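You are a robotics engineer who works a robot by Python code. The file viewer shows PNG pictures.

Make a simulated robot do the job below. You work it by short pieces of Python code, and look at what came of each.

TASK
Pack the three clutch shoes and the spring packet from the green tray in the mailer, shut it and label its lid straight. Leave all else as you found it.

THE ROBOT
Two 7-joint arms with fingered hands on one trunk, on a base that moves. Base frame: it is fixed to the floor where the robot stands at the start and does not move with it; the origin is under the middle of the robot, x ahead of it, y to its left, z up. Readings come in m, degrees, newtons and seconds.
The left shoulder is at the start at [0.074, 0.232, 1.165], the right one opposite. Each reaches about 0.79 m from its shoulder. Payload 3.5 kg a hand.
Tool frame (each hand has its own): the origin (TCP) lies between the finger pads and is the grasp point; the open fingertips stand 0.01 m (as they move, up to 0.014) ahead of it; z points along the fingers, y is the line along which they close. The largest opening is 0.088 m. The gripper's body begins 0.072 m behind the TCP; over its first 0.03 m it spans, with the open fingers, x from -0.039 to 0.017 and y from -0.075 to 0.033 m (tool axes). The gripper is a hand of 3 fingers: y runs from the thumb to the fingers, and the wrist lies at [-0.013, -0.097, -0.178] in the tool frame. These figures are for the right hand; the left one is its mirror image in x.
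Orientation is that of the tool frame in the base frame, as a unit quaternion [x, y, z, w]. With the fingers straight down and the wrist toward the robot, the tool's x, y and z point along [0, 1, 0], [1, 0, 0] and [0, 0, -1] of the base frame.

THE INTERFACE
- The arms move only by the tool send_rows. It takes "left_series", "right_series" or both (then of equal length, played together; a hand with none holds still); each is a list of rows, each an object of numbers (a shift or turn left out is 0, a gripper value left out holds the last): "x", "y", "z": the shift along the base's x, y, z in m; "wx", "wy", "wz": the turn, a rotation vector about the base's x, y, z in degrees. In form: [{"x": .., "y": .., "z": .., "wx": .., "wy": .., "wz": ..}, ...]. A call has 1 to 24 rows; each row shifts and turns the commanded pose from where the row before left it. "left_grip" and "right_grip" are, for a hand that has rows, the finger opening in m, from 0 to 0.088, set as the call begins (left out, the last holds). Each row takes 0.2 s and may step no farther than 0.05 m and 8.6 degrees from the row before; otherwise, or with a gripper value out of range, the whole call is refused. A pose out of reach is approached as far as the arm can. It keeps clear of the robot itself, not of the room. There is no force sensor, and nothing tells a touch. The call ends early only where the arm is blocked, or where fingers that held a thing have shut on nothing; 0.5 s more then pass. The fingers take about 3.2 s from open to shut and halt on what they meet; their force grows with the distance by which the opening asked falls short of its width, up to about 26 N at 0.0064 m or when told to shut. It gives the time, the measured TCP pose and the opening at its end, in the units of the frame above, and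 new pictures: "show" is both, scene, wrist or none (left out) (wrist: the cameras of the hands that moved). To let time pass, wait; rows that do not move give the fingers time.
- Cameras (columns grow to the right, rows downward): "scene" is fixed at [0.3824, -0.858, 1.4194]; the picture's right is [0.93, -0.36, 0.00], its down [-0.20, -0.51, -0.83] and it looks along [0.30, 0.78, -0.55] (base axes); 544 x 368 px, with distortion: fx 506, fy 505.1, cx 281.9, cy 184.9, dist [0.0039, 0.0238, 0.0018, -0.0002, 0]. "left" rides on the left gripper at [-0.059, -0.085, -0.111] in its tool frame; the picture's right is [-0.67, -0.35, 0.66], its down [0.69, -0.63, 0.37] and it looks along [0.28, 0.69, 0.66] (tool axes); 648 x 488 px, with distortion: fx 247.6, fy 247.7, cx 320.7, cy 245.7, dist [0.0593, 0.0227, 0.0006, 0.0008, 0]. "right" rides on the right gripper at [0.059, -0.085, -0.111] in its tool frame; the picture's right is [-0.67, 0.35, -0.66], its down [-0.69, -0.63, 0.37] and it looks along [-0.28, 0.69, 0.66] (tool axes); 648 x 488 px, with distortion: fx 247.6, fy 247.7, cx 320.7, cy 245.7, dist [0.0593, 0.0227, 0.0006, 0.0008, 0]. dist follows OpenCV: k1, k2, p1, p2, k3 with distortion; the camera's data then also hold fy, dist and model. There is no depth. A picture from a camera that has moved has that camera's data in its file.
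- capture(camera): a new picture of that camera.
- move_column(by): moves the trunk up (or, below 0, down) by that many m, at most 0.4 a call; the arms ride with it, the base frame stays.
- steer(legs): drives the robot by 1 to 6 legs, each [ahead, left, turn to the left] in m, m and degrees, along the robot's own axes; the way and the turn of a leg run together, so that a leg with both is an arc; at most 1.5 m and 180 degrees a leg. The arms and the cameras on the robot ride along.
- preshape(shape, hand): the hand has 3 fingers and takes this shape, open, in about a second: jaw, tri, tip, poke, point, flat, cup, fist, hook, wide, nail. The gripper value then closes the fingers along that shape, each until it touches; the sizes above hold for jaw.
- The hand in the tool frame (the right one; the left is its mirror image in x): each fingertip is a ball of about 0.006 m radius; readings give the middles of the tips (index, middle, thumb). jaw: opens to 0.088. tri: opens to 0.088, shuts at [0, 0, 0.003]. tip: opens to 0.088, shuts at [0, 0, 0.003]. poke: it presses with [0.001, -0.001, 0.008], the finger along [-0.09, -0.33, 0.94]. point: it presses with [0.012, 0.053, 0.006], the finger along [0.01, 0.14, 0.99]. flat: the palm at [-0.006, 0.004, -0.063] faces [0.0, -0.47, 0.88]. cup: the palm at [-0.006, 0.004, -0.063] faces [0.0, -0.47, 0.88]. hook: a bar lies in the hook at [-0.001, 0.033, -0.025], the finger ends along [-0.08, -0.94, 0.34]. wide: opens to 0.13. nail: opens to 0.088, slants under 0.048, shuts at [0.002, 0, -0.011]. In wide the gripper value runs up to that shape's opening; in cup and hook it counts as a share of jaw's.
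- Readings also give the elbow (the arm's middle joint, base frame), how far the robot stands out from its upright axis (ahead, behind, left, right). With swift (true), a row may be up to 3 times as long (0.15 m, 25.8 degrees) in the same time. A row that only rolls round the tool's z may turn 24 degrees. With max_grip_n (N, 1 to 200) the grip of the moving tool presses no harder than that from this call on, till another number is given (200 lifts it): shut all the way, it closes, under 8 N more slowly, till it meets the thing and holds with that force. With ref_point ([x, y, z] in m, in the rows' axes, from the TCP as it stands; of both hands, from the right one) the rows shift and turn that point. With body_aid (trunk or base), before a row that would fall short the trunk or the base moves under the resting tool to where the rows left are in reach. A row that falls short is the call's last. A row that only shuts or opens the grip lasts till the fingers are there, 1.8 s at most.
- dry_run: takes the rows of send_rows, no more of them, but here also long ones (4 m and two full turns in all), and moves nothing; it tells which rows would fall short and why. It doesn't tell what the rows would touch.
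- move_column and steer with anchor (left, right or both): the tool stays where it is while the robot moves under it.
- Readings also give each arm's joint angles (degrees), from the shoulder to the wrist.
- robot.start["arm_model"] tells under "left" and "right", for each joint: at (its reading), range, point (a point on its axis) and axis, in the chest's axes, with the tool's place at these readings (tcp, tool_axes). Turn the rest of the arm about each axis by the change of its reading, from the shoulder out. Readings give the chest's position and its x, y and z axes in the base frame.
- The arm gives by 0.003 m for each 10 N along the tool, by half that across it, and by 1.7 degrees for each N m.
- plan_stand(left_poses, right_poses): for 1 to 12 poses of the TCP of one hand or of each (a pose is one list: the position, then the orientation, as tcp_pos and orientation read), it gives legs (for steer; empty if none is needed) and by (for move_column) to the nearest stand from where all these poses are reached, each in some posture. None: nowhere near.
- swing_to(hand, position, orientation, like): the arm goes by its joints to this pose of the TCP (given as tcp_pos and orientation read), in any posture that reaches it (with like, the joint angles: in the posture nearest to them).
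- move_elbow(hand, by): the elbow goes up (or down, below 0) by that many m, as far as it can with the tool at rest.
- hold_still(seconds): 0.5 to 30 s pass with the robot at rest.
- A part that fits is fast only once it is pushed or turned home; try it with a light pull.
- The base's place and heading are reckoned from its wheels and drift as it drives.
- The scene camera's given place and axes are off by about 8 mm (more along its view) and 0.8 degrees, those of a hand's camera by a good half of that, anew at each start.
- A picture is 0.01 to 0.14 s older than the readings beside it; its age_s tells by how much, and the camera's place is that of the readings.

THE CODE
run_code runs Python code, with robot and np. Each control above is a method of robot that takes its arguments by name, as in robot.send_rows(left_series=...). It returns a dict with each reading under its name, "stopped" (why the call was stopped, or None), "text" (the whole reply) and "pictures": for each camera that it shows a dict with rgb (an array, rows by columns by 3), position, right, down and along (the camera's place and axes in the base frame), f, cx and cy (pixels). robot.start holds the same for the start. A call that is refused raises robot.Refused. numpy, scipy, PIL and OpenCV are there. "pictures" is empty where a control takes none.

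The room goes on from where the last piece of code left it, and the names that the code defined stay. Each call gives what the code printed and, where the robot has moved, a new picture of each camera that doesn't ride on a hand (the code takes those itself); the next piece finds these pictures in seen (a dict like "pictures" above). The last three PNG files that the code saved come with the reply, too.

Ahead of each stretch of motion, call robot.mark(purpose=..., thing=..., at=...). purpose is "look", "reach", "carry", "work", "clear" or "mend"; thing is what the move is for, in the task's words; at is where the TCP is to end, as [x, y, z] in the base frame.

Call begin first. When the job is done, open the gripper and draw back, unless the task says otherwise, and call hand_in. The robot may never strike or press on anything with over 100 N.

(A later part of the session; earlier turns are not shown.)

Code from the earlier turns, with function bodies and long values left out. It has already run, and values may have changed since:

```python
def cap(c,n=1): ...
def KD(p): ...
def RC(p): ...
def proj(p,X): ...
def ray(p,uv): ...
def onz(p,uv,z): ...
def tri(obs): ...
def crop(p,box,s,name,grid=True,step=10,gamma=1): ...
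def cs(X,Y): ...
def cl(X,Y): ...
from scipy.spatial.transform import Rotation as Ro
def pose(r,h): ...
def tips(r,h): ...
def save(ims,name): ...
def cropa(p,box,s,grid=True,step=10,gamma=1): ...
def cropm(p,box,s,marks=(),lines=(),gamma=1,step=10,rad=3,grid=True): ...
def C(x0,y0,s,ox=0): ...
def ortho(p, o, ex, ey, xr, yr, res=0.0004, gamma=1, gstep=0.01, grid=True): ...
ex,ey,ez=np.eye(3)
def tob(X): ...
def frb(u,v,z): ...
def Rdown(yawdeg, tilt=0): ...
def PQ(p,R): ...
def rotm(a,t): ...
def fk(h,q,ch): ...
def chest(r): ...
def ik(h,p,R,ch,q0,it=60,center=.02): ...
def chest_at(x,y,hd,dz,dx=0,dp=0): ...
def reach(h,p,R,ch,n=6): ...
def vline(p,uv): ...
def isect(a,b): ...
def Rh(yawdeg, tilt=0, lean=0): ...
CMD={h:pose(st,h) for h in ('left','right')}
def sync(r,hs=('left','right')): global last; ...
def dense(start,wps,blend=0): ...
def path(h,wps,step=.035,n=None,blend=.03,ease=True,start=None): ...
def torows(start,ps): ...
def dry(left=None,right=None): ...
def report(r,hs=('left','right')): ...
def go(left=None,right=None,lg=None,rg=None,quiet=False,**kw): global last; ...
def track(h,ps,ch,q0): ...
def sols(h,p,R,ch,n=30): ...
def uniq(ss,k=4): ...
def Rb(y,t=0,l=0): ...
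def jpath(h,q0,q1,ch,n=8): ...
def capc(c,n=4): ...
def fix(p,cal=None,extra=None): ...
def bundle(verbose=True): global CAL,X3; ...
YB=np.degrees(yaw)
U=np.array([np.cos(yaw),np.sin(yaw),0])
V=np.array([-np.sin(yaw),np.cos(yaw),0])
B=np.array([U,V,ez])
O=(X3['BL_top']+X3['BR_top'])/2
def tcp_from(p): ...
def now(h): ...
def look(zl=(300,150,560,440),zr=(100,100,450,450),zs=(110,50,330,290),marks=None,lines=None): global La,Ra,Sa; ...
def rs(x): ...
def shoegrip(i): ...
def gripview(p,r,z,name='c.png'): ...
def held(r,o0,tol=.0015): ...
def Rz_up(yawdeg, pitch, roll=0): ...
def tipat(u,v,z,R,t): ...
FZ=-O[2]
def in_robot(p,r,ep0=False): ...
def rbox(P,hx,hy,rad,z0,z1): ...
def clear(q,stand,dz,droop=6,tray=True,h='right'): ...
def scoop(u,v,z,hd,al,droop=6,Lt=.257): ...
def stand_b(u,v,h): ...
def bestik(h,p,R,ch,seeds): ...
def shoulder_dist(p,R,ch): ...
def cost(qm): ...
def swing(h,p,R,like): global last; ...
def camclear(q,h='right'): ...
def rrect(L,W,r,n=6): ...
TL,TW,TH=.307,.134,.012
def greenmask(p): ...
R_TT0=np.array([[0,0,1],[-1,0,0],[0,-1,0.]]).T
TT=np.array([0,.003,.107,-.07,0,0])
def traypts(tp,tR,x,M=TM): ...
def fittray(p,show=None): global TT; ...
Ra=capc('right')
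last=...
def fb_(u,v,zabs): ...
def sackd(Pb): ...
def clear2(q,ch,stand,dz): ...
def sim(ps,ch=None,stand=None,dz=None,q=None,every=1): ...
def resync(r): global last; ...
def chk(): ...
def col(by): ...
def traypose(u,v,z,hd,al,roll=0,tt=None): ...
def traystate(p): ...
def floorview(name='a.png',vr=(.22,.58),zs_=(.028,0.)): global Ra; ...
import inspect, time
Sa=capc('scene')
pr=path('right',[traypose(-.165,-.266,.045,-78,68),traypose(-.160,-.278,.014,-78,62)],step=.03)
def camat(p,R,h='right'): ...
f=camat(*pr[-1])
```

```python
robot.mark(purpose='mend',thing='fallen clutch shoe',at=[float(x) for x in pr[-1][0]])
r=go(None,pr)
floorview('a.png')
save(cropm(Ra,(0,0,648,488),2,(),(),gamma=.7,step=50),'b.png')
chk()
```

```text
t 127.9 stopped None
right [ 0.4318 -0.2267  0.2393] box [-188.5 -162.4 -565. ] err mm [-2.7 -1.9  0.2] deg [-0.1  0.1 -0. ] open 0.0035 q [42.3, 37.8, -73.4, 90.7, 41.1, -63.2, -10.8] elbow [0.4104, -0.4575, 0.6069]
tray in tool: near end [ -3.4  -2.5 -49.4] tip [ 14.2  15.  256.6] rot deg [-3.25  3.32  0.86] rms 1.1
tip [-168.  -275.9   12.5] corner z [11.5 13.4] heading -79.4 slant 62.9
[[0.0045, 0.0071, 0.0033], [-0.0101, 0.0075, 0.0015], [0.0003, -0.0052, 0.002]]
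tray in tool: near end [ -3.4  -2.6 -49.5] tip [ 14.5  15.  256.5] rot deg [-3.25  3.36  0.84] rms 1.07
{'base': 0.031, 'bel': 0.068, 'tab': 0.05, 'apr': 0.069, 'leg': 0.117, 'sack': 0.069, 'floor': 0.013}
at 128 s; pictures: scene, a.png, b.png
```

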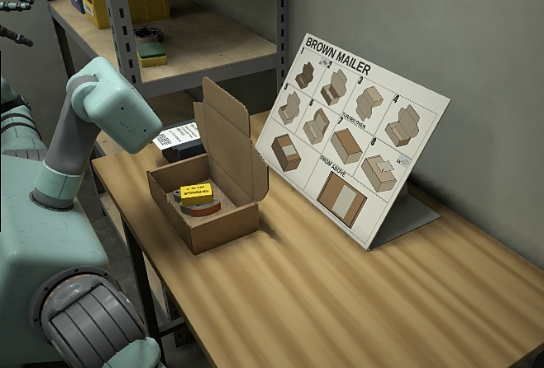

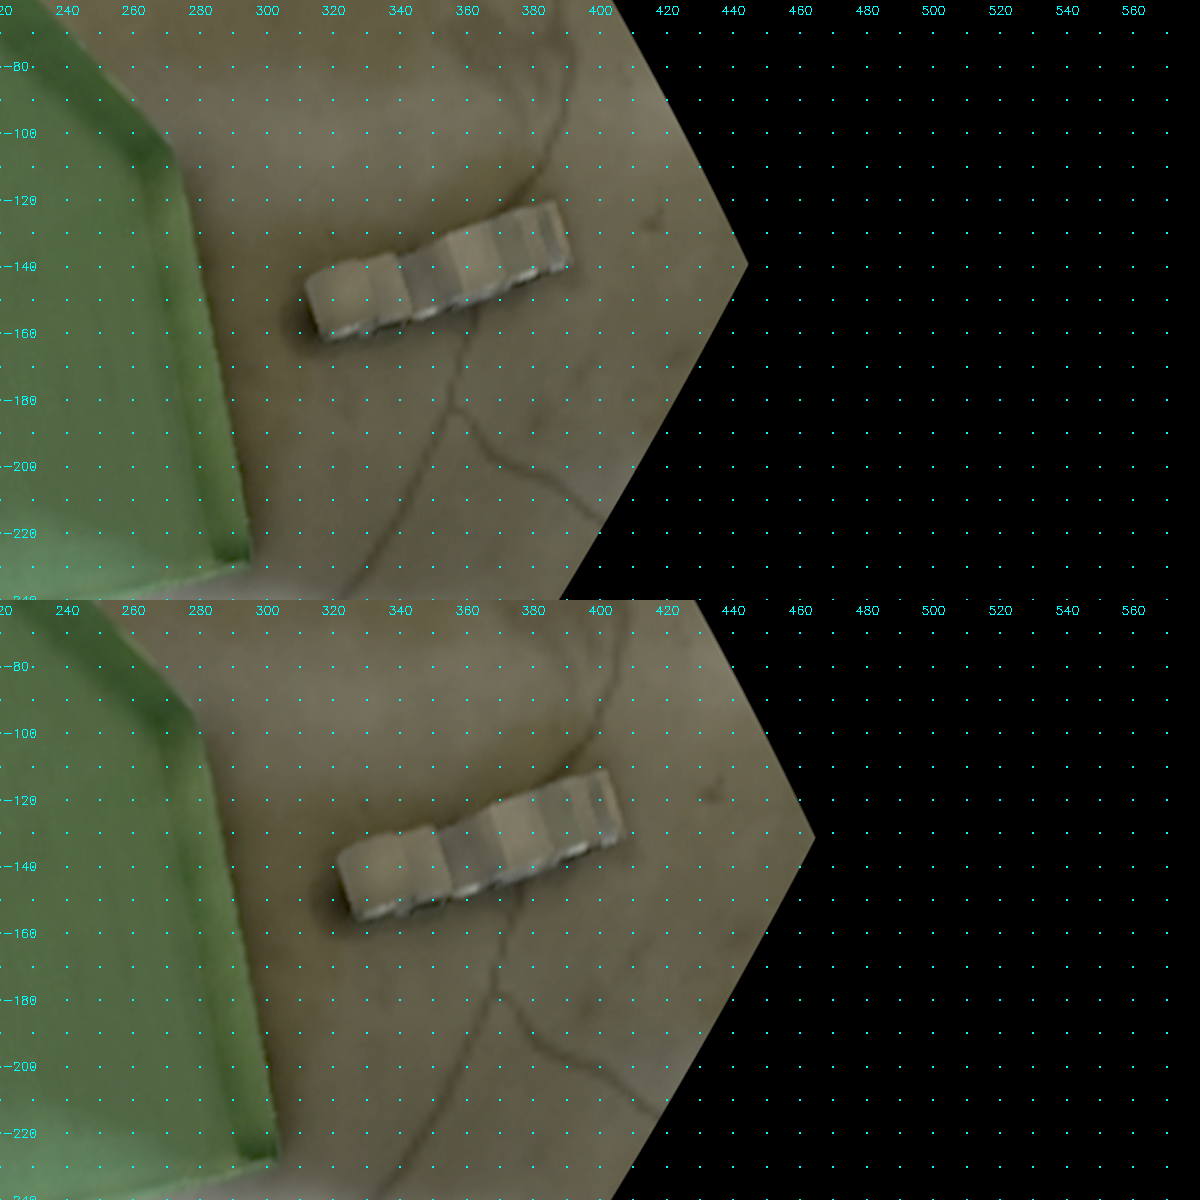

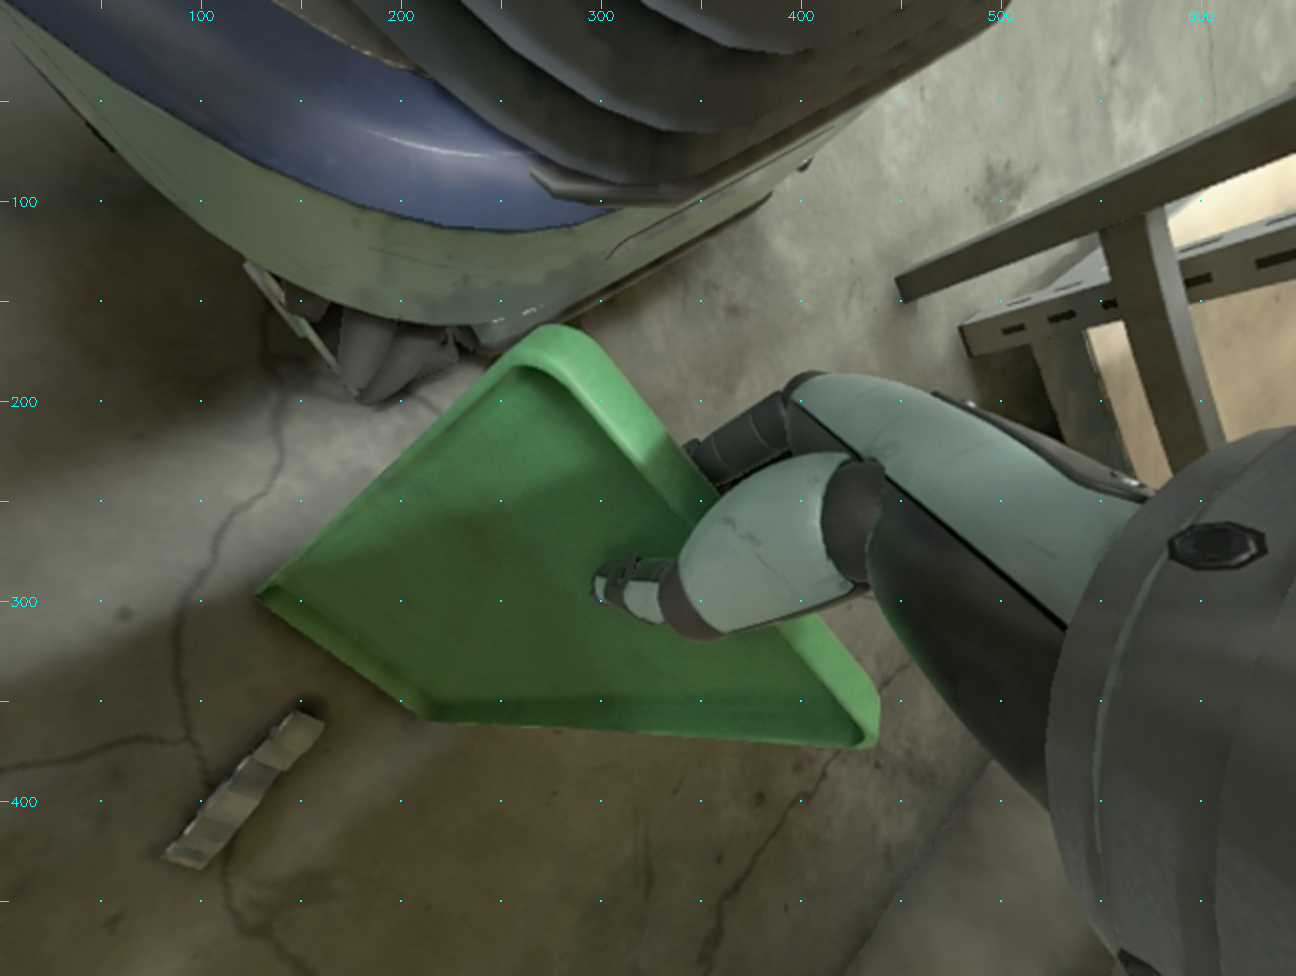

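```python
def dirv(h): return np.array([np.cos(np.radians(h)),np.sin(np.radians(h))])
c=np.array([-.142,-.349]);W=[];cs=[]
hd_of=lambda s:np.interp(s,[-.02,.004,.035,.095,.125],[-76,-76,-94,-94,-90])
sl_of=lambda s:np.interp(s,[-.02,.06,.13],[62,60,56])
s=-.012;c=c+dirv(-76)*s
while s<.1301:
    h=hd_of(s);t=c-.042*dirv(h)
    W.append(traypose(t[0],t[1],.006,h,sl_of(s),roll=-.0));cs.append((round(s,3),c.round(4).tolist(),round(h,1)))
    c=c+dirv(hd_of(s+.003)-(4 if s>.004 else 0))*.006;s+=.006
print(cs)
sim(W,every=3)
print(np.round([np.linalg.norm(W[i+1][0]-W[i][0]) for i in range(len(W)-1)],3), np.linalg.norm(W[0][0]-CMD['right'][0]))
```

```text
[(-0.012, [-0.1449, -0.3374], np.float64(-76.0)), (-0.006, [-0.1435, -0.3432], np.float64(-76.0)), (0.0, [-0.142, -0.349], np.float64(-76.0)), (0.006, [-0.1405, -0.3548], np.float64(-77.2)), (0.012, [-0.1398, -0.3608], np.float64(-80.6)), (0.018, [-0.1394, -0.3668], np.float64(-84.1)), (0.024, [-0.1394, -0.3728], np.float64(-87.6)), (0.03, [-0.1398, -0.3788], np.float64(-91.1)), (0.036, [-0.1405, -0.3847], np.float64(-94.0)), (0.042, [-0.1413, -0.3907], np.float64(-94.0)), (0.048, [-0.1422, -0.3966], np.float64(-94.0)), (0.054, [-0.143, -0.4025], np.float64(-94.0)), (0.06, [-0.1438, -0.4085], np.float64(-94.0)), (0.066, [-0.1447, -0.4144], np.float64(-94.0)), (0.072, [-0.1455, -0.4204], np.float64(-94.0)), (0.078, [-0.1463, -0.4263], np.float64(-94.0)), (0.084, [-0.1472, -0.4322], np.float64(-94.0)), (0.09, [-0.148, -0.4382], np.float64(-94.0)), (0.096, [-0.1488, -0.4441], np.float64(-93.9)), (0.102, [-0.1496, -0.4501], np.float64(-93.1)), (0.108, [-0.1503, -0.456], np.float64(-92.3)), (0.114, [-0.1509, -0.462], np.float64(-91.5)), (0.12, [-0.1515, -0.468], np.float64(-90.7)), (0.126, [-0.1519, -0.474], np.float64(-90.0))]
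0 [-0.18 -0.18  0.23] [ 42.  39. -75.  88.  40. -60. -15.] 0.0 {'base': 0.04, 'bel': 0.081, 'tab': 0.049, 'apr': 0.068, 'leg': 0.113, 'sack': 0.069, 'floor': 0.004}
3 [-0.18 -0.19  0.23] [ 42.  40. -73.  88.  41. -59. -17.] 0.0 {'base': 0.053, 'bel': 0.094, 'tab': 0.048, 'apr': 0.068, 'leg': 0.107, 'sack': 0.068, 'floor': 0.004}
6 [-0.15 -0.21  0.23] [ 43.  40. -68.  84.  44. -58. -13.] 0.0 {'base': 0.078, 'bel': 0.123, 'tab': 0.046, 'apr': 0.065, 'leg': 0.106, 'sack': 0.074, 'floor': 0.004}
9 [-0.13 -0.22  0.23] [ 43.  41. -65.  81.  46. -57. -12.] 0.0 {'base': 0.098, 'bel': 0.141, 'tab': 0.045, 'apr': 0.063, 'leg': 0.103, 'sack': 0.076, 'floor': 0.004}
12 [-0.13 -0.24  0.23] [ 42.  42. -65.  82.  46. -56. -13.] 0.0 {'base': 0.103, 'bel': 0.148, 'tab': 0.046, 'apr': 0.065, 'leg': 0.098, 'sack': 0.072, 'floor': 0.004}
15 [-0.13 -0.25  0.22] [ 41.  43. -64.  81.  46. -56. -14.] 0.0 {'base': 0.107, 'bel': 0.154, 'tab': 0.047, 'apr': 0.067, 'leg': 0.096, 'sack': 0.069, 'floor': 0.004}
18 [-0.14 -0.27  0.22] [ 40.  44. -64.  81.  46. -56. -15.] 0.0 {'base': 0.111, 'bel': 0.16, 'tab': 0.049, 'apr': 0.069, 'leg': 0.095, 'sack': 0.064, 'floor': 0.004}
21 [-0.15 -0.28  0.22] [ 39.  45. -64.  81.  44. -55. -17.] 0.0 {'base': 0.113, 'bel': 0.161, 'tab': 0.052, 'apr': 0.073, 'leg': 0.09, 'sack': 0.053, 'floor': 0.004}
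23 [-0.15 -0.29  0.22] [ 38.  45. -64.  81.  43. -54. -18.] 0.0 {'base': 0.115, 'bel': 0.164, 'tab': 0.054, 'apr': 0.075, 'leg': 0.078, 'sack': 0.047, 'floor': 0.004}
[0.005 0.005 0.006 0.011 0.011 0.011 0.011 0.01  0.005 0.005 0.005 0.005
 0.005 0.005 0.005 0.005 0.005 0.005 0.006 0.006 0.006 0.006 0.005] 0.020488319585591646
at 128 s; pictures: none, as the robot has not moved
```

```python
ps=path('right',[W[0]],n=3)+W[1:11]
robot.mark(purpose='mend',thing='fallen clutch shoe',at=[float(x) for x in ps[-1][0]])
r=go(None,ps)
floorview('a.png')
save(cropm(Ra,(0,200,400,488),3,(),(),gamma=.6,step=50),'b.png')
chk()
```

```text
t 130.9 stopped None
right [ 0.4982 -0.2814  0.2286] box [-134.3 -229.2 -575.7] err mm [-3.3 -1.1  0.7] deg [-0.3 -0.1 -0.1] open 0.0036 q [43.6, 42.1, -67.7, 83.2, 45.9, -57.5, -9.3] elbow [0.4277, -0.4686, 0.6212]
tray in tool: near end [ -3.9  -2.  -49.3] tip [ 12.2  12.  257. ] rot deg [-2.61  3.02  0.29] rms 1.18
tip [-139.  -358.7    8. ] corner z [7.9 8.1] heading -93.4 slant 59.3
[[0.0045, 0.0071, 0.0033], [-0.0104, 0.0066, 0.0019], [0.0003, -0.0052, 0.002]]
tray in tool: near end [ -3.9  -2.  -49.3] tip [ 12.4  12.1 256.9] rot deg [-2.63  3.06  0.2 ] rms 1.24
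{'base': 0.097, 'bel': 0.139, 'tab': 0.042, 'apr': 0.059, 'leg': 0.096, 'sack': 0.079, 'floor': 0.01}
at 131 s; pictures: scene, a.png, b.png
```

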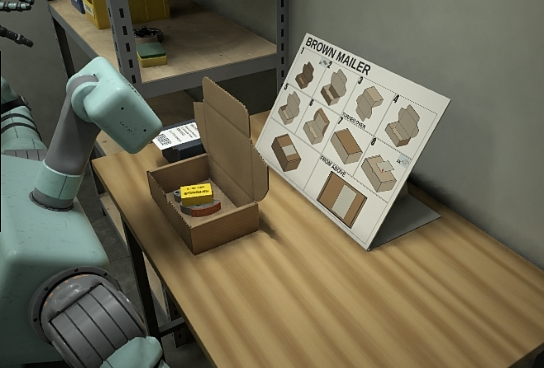

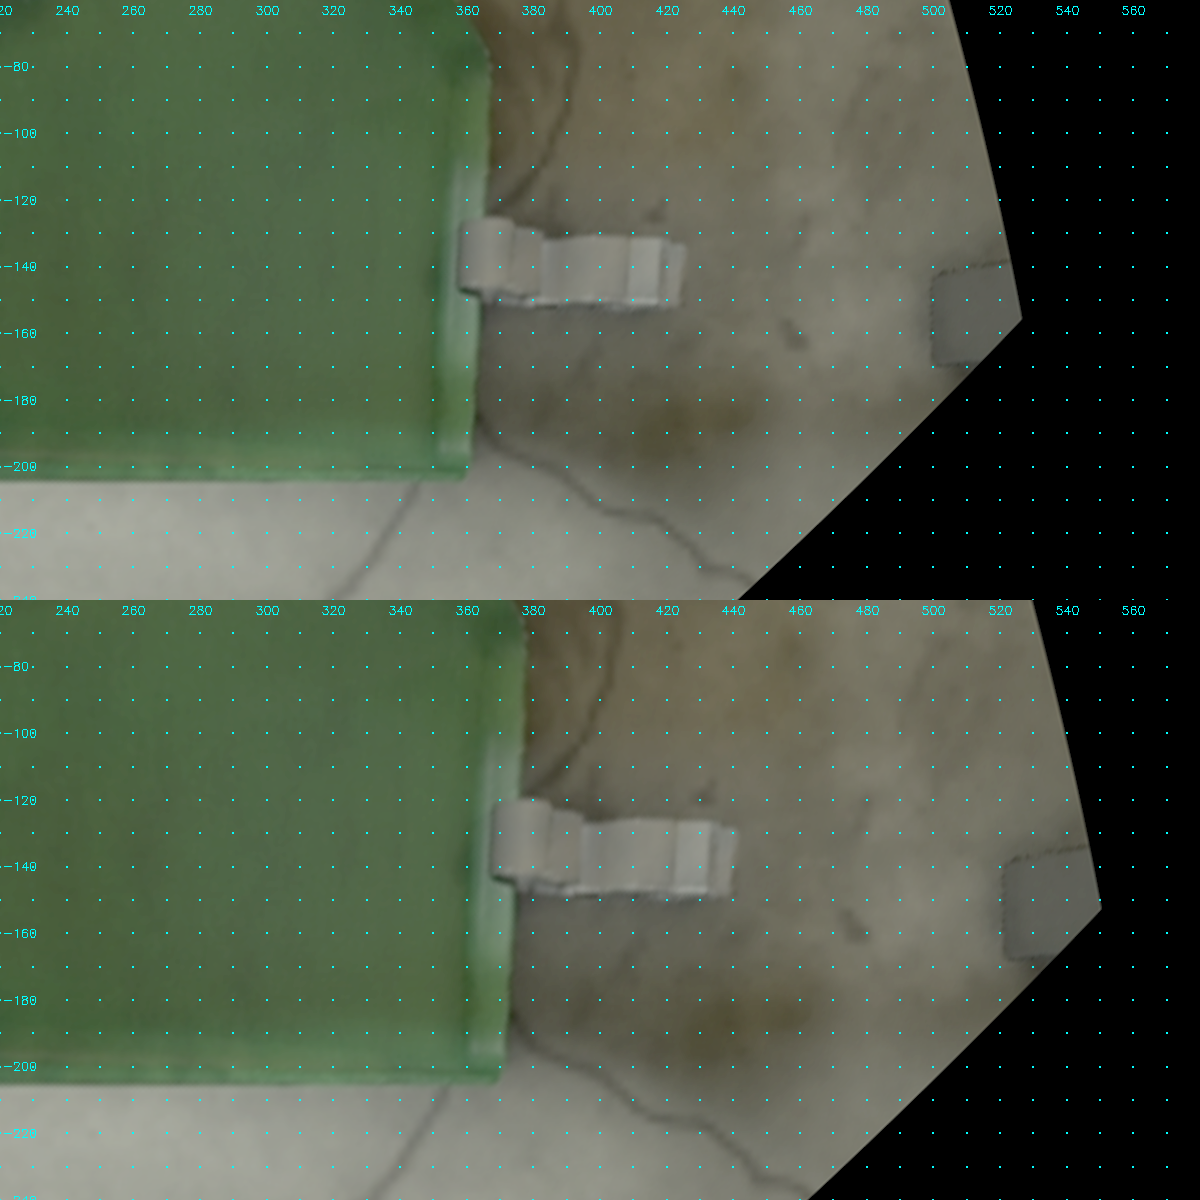

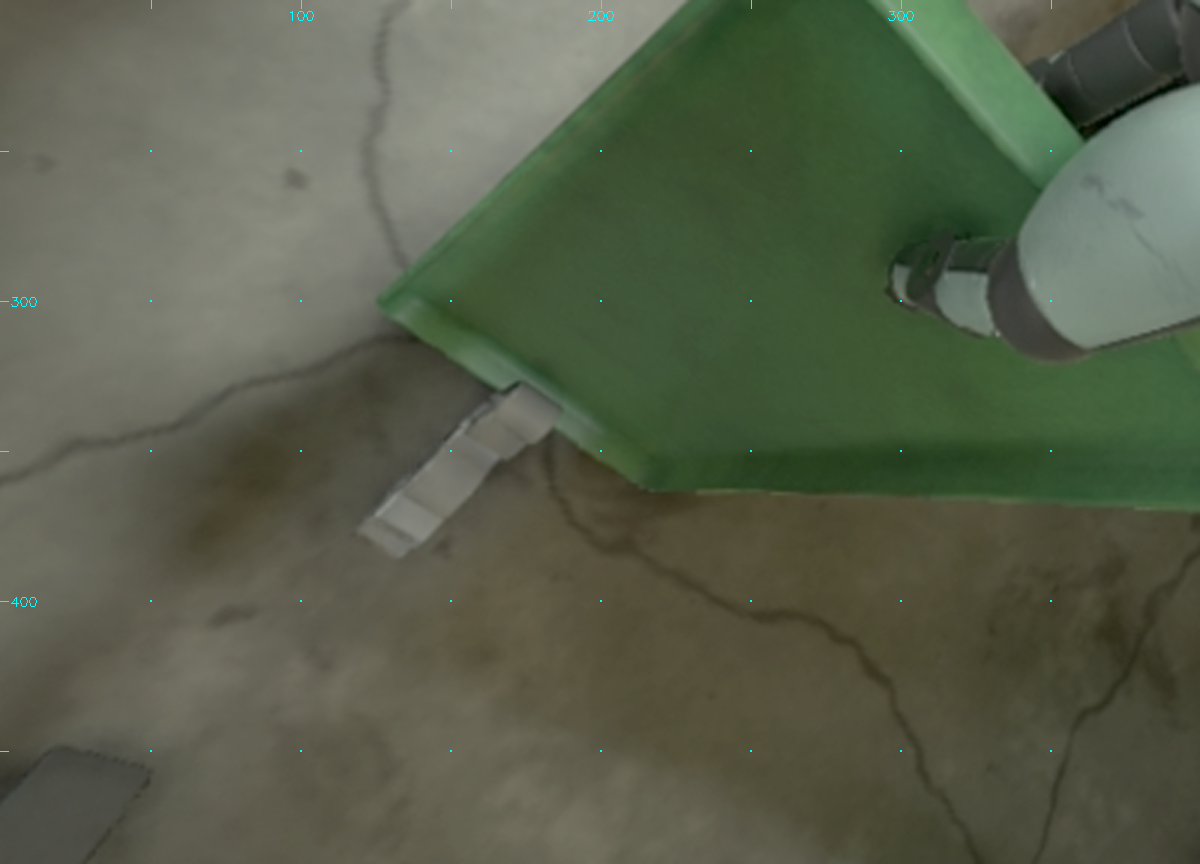

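```python
TT0=TT.copy()
ps=path('right',[traypose(-.146,-.405,.004,-94,57),traypose(-.150,-.436,.002,-90.5,55)],step=.01,blend=.02)
sim(ps,every=3)
robot.mark(purpose='mend',thing='fallen clutch shoe',at=[float(x) for x in ps[-1][0]])
r=go(None,ps)
floorview('a.png')
save(cropm(Ra,(0,250,280,460),5,(),(),gamma=.6,step=50),'b.png')
chk()
```

```text
0 [-0.13 -0.23  0.23] [ 44.  42. -68.  81.  46. -56. -11.] 0.0 {'base': 0.101, 'bel': 0.145, 'tab': 0.041, 'apr': 0.059, 'leg': 0.097, 'sack': 0.079, 'floor': 0.005}
3 [-0.14 -0.26  0.22] [ 42.  43. -67.  80.  45. -55. -12.] 0.0 {'base': 0.108, 'bel': 0.155, 'tab': 0.044, 'apr': 0.063, 'leg': 0.094, 'sack': 0.066, 'floor': 0.003}
6 [-0.15 -0.29  0.21] [ 41.  45. -67.  79.  44. -53. -15.] 0.0 {'base': 0.114, 'bel': 0.164, 'tab': 0.048, 'apr': 0.067, 'leg': 0.079, 'sack': 0.05, 'floor': 0.001}
7 [-0.15 -0.29  0.21] [ 40.  45. -67.  79.  43. -53. -16.] 0.0 {'base': 0.115, 'bel': 0.165, 'tab': 0.049, 'apr': 0.068, 'leg': 0.074, 'sack': 0.048, 'floor': 0.0}
t 132.8 stopped None
right [ 0.4917 -0.3456  0.2108] box [-153.5 -290.8 -593.5] err mm [-3.1 -1.8 -0.6] deg [-0.1  0.2 -0.2] open 0.0035 q [40.9, 45.7, -69.2, 80.3, 42.8, -53.0, -13.5] elbow [0.4159, -0.4897, 0.6325]
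tray in tool: near end [ -3.    0.7 -49.6] tip [  6.7   1.1 257.2] rot deg [-0.11  1.81 -1.48] rms 5.99
tip [-147.5 -444.2    7.7] corner z [7.5 7.9] heading -88.7 slant 52.6
[[0.0045, 0.0071, 0.0033], [-0.0086, 0.0081, 0.0019], [-0.0001, -0.0056, 0.0022]]
tray in tool: near end [ -3.    0.6 -49.6] tip [  6.8   1.  257.2] rot deg [-0.09  1.84 -1.51] rms 5.5
{'base': 0.111, 'bel': 0.161, 'tab': 0.047, 'apr': 0.066, 'leg': 0.066, 'sack': 0.046, 'floor': 0.01}
at 133 s; pictures: scene, a.png, b.png
```

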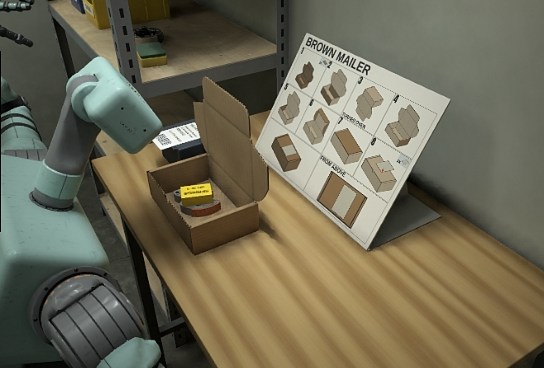

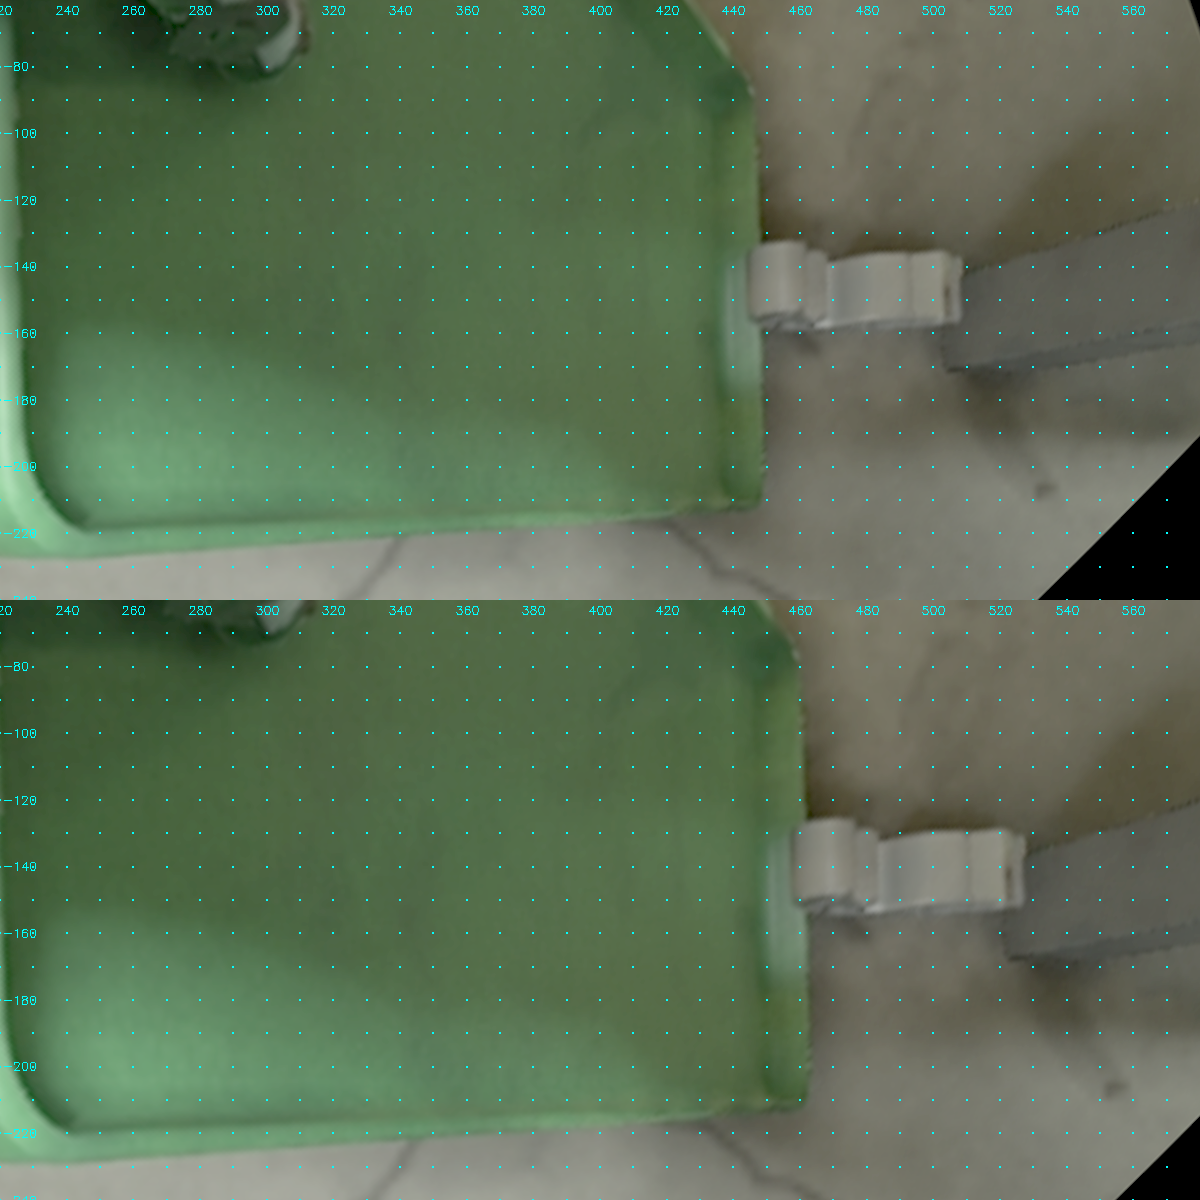

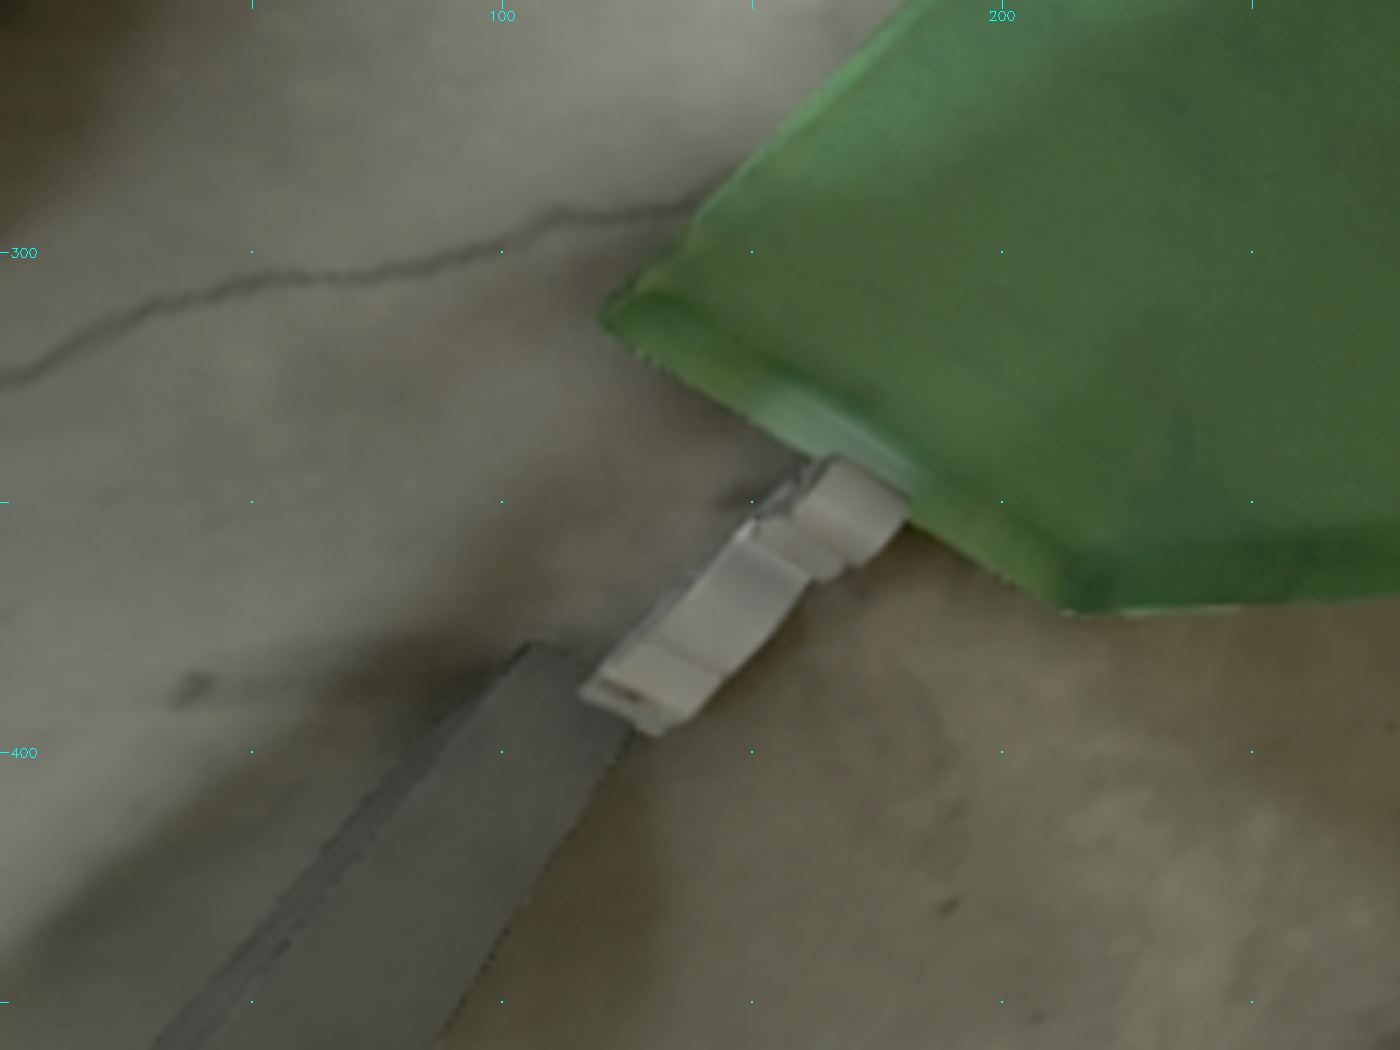

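```python
fittray(Ra,'a.png')
```

```text
tray in tool: near end [ -3.    0.7 -49.6] tip [  6.7   1.1 257.2] rot deg [-0.11  1.81 -1.48] rms 5.99
at 133 s; pictures: a.png
```

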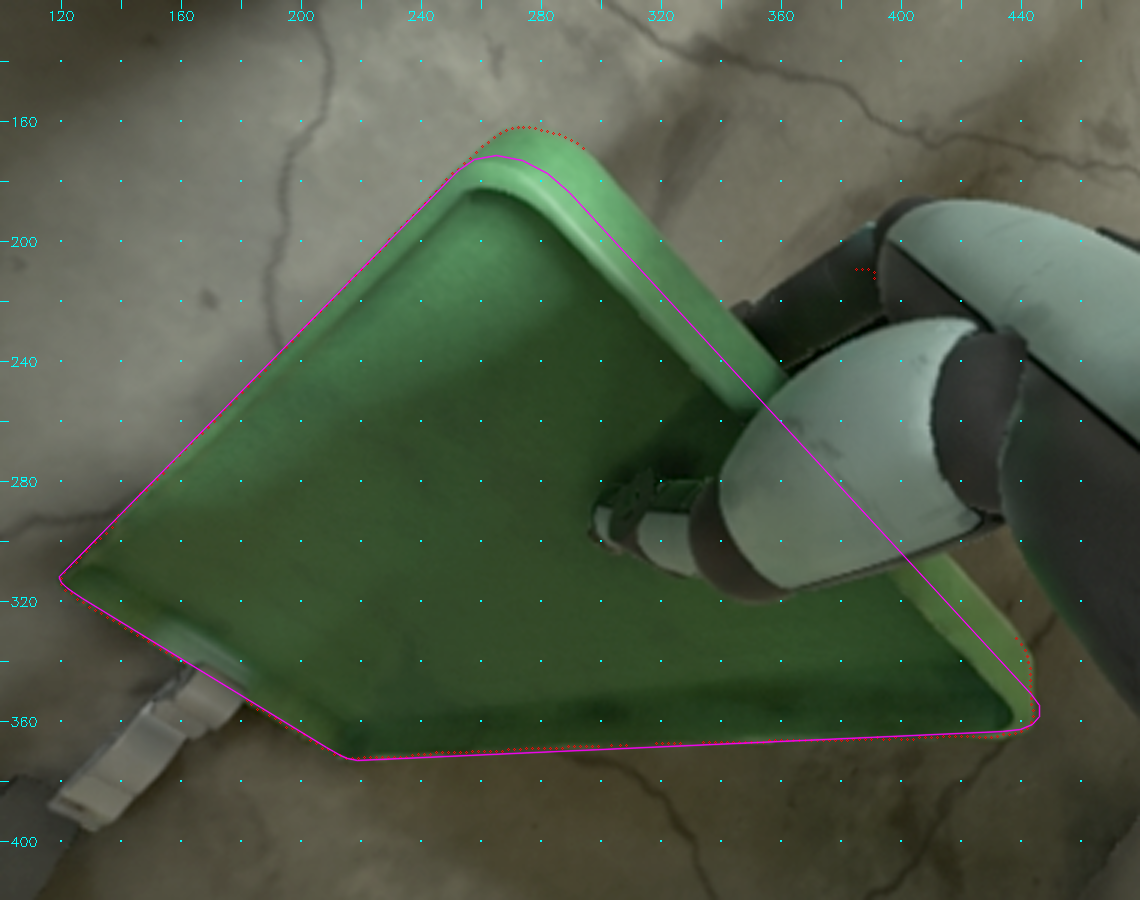

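```python
src=inspect.getsource(fittray).replace("(Q[:,1]>225)&(Q[:,1]<322)","(Q[:,1]>170)&(Q[:,1]<322)")
exec(src);fittray(Ra);traystate(Ra)
ps=path('right',[traypose(-.148,-.484,.0072,-90.5,45)],step=.008)
sim(ps,every=3)
robot.mark(purpose='mend',thing='fallen clutch shoe',at=[float(x) for x in ps[-1][0]])
r=go(None,ps)
floorview('a.png')
save(cropm(Ra,(40,250,320,460),5,(),(),gamma=.6,step=50),'b.png')
chk()
```

```text
tray in tool: near end [ -3.    0.6 -49.5] tip [  6.7   1.1 257.4] rot deg [-0.14  1.8  -1.52] rms 1.03
tip [-147.5 -444.2    7.6] corner z [7.4 7.8] heading -88.6 slant 52.6
0 [-0.15 -0.29  0.21] [ 41.  44. -69.  78.  43. -53. -14.] 0.0 {'base': 0.115, 'bel': 0.165, 'tab': 0.046, 'apr': 0.066, 'leg': 0.061, 'sack': 0.05, 'floor': 0.007}
3 [-0.15 -0.3   0.19] [ 41.  40. -68.  72.  41. -55. -13.] 0.0 {'base': 0.119, 'bel': 0.163, 'tab': 0.049, 'apr': 0.069, 'leg': 0.038, 'sack': 0.044, 'floor': 0.006}
5 [-0.15 -0.3   0.19] [ 42.  38. -68.  68.  40. -56. -12.] 0.0 {'base': 0.121, 'bel': 0.162, 'tab': 0.051, 'apr': 0.07, 'leg': 0.027, 'sack': 0.041, 'floor': 0.006}
t 134.5 stopped None
right [ 0.4956 -0.3533  0.1897] box [-151.2 -299.1 -614.6] err mm [-4.2  3.9  1.4] deg [1.3 0.7 0.2] open 0.0051 q [41.9, 39.9, -69.3, 71.1, 40.4, -55.9, -10.9] elbow [0.4162, -0.4639, 0.6124]
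tray in tool: near end [ -4.   -2.1 -83.6] tip [  5.1  14.9 222.8] rot deg [-3.24  1.57 -4.66] rms 4.18
tip [-148.4 -440.5   20.3] corner z [17.8 22.7] heading -87.8 slant 49.5
[[0.0066, 0.0115, 0.005], [-0.0085, 0.0117, 0.0037], [0.0016, -0.0007, 0.0002]]
tray in tool: near end [ -4.   -2.  -83.6] tip [  5.1  14.9 222.8] rot deg [-3.22  1.56 -4.58] rms 4.01
{'base': 0.104, 'bel': 0.154, 'tab': 0.049, 'apr': 0.068, 'leg': 0.07, 'sack': 0.047, 'floor': 0.02}
at 134 s; pictures: scene, a.png, b.png
```

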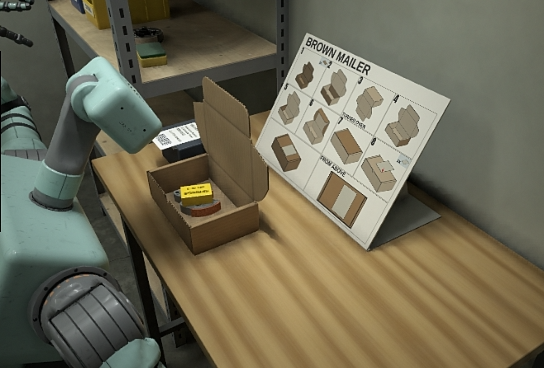

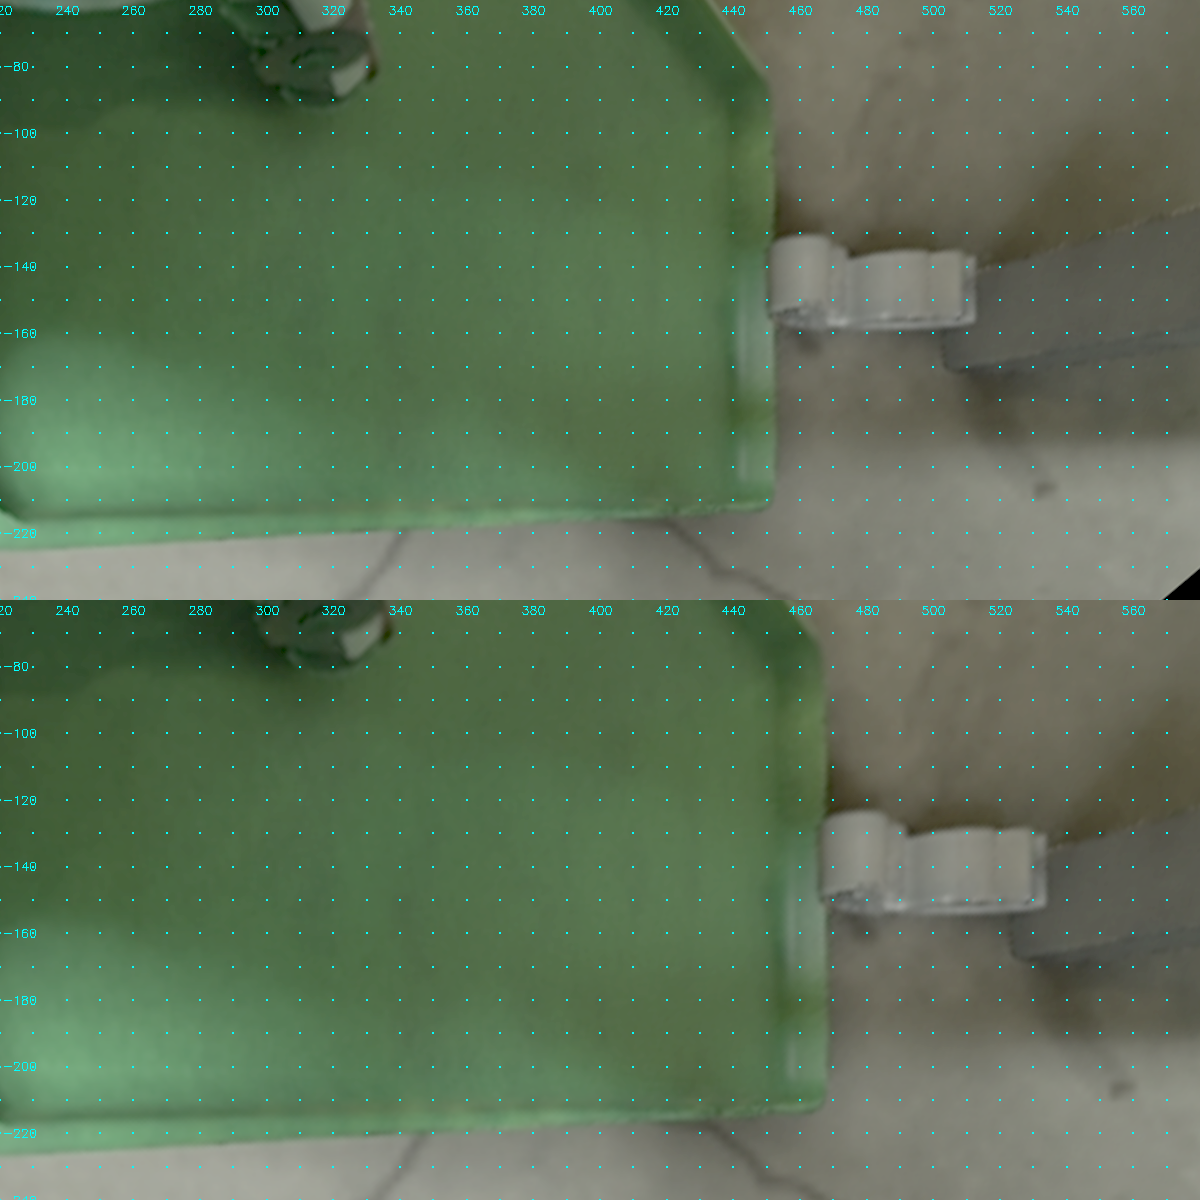

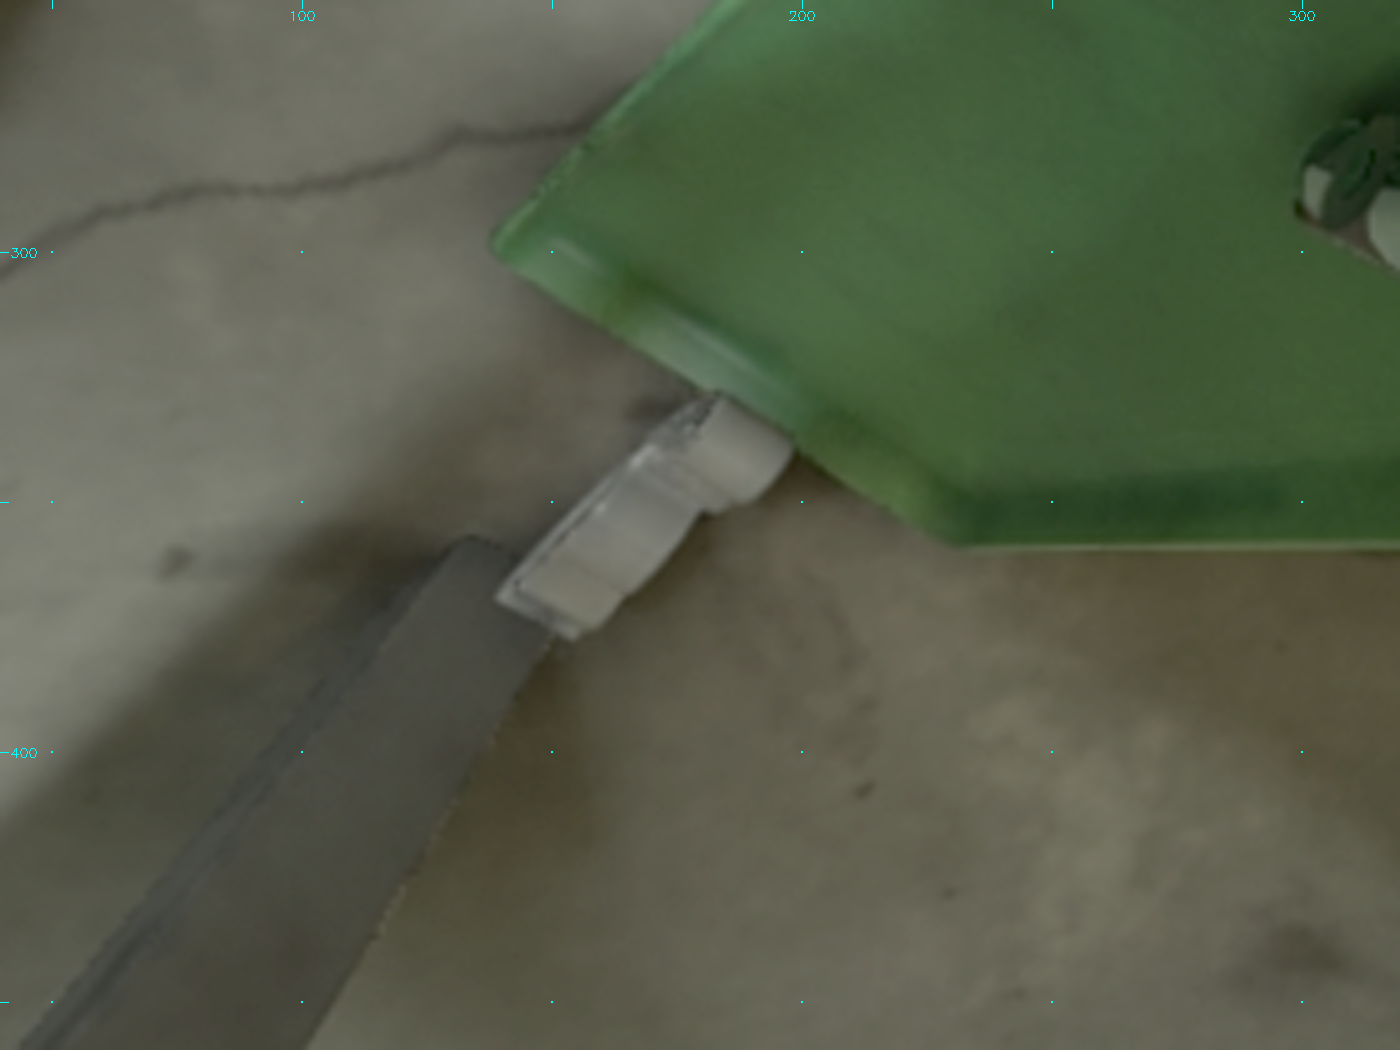

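```python
save(cropm(Ra,(60,100,560,460),2,(),[proj(fix(Ra),traypts(*tcp_from(Ra),TT))[list(range(24))+[0]]],gamma=.6,step=50),'a.png')
save(cropm(capc('right',12),(125,305,225,390),12,(),(),gamma=.6,step=10),'b.png')
print(last['text'])
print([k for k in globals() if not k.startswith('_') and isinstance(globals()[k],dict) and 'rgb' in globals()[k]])
```

```text
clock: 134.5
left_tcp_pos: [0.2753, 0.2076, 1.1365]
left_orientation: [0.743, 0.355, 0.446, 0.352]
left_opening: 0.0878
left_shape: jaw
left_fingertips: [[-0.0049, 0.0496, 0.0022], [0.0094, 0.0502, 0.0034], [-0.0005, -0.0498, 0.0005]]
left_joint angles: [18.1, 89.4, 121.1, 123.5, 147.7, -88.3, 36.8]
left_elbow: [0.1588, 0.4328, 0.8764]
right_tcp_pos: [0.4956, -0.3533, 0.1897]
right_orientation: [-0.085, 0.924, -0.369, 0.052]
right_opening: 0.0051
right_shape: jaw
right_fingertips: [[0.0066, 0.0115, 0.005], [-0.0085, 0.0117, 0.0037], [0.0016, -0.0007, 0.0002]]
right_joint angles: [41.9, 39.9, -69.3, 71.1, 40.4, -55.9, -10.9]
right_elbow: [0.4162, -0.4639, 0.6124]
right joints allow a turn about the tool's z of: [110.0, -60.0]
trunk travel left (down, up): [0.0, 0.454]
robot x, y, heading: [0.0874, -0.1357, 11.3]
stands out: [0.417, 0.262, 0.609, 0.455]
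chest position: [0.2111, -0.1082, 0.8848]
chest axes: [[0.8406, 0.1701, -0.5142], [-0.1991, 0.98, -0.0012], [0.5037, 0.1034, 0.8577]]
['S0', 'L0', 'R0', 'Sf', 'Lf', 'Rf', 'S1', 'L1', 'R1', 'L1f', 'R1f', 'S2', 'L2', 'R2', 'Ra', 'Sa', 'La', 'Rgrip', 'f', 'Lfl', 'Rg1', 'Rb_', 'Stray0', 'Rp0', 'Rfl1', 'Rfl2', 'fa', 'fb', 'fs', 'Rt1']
at 134 s; pictures: a.png, b.png
```

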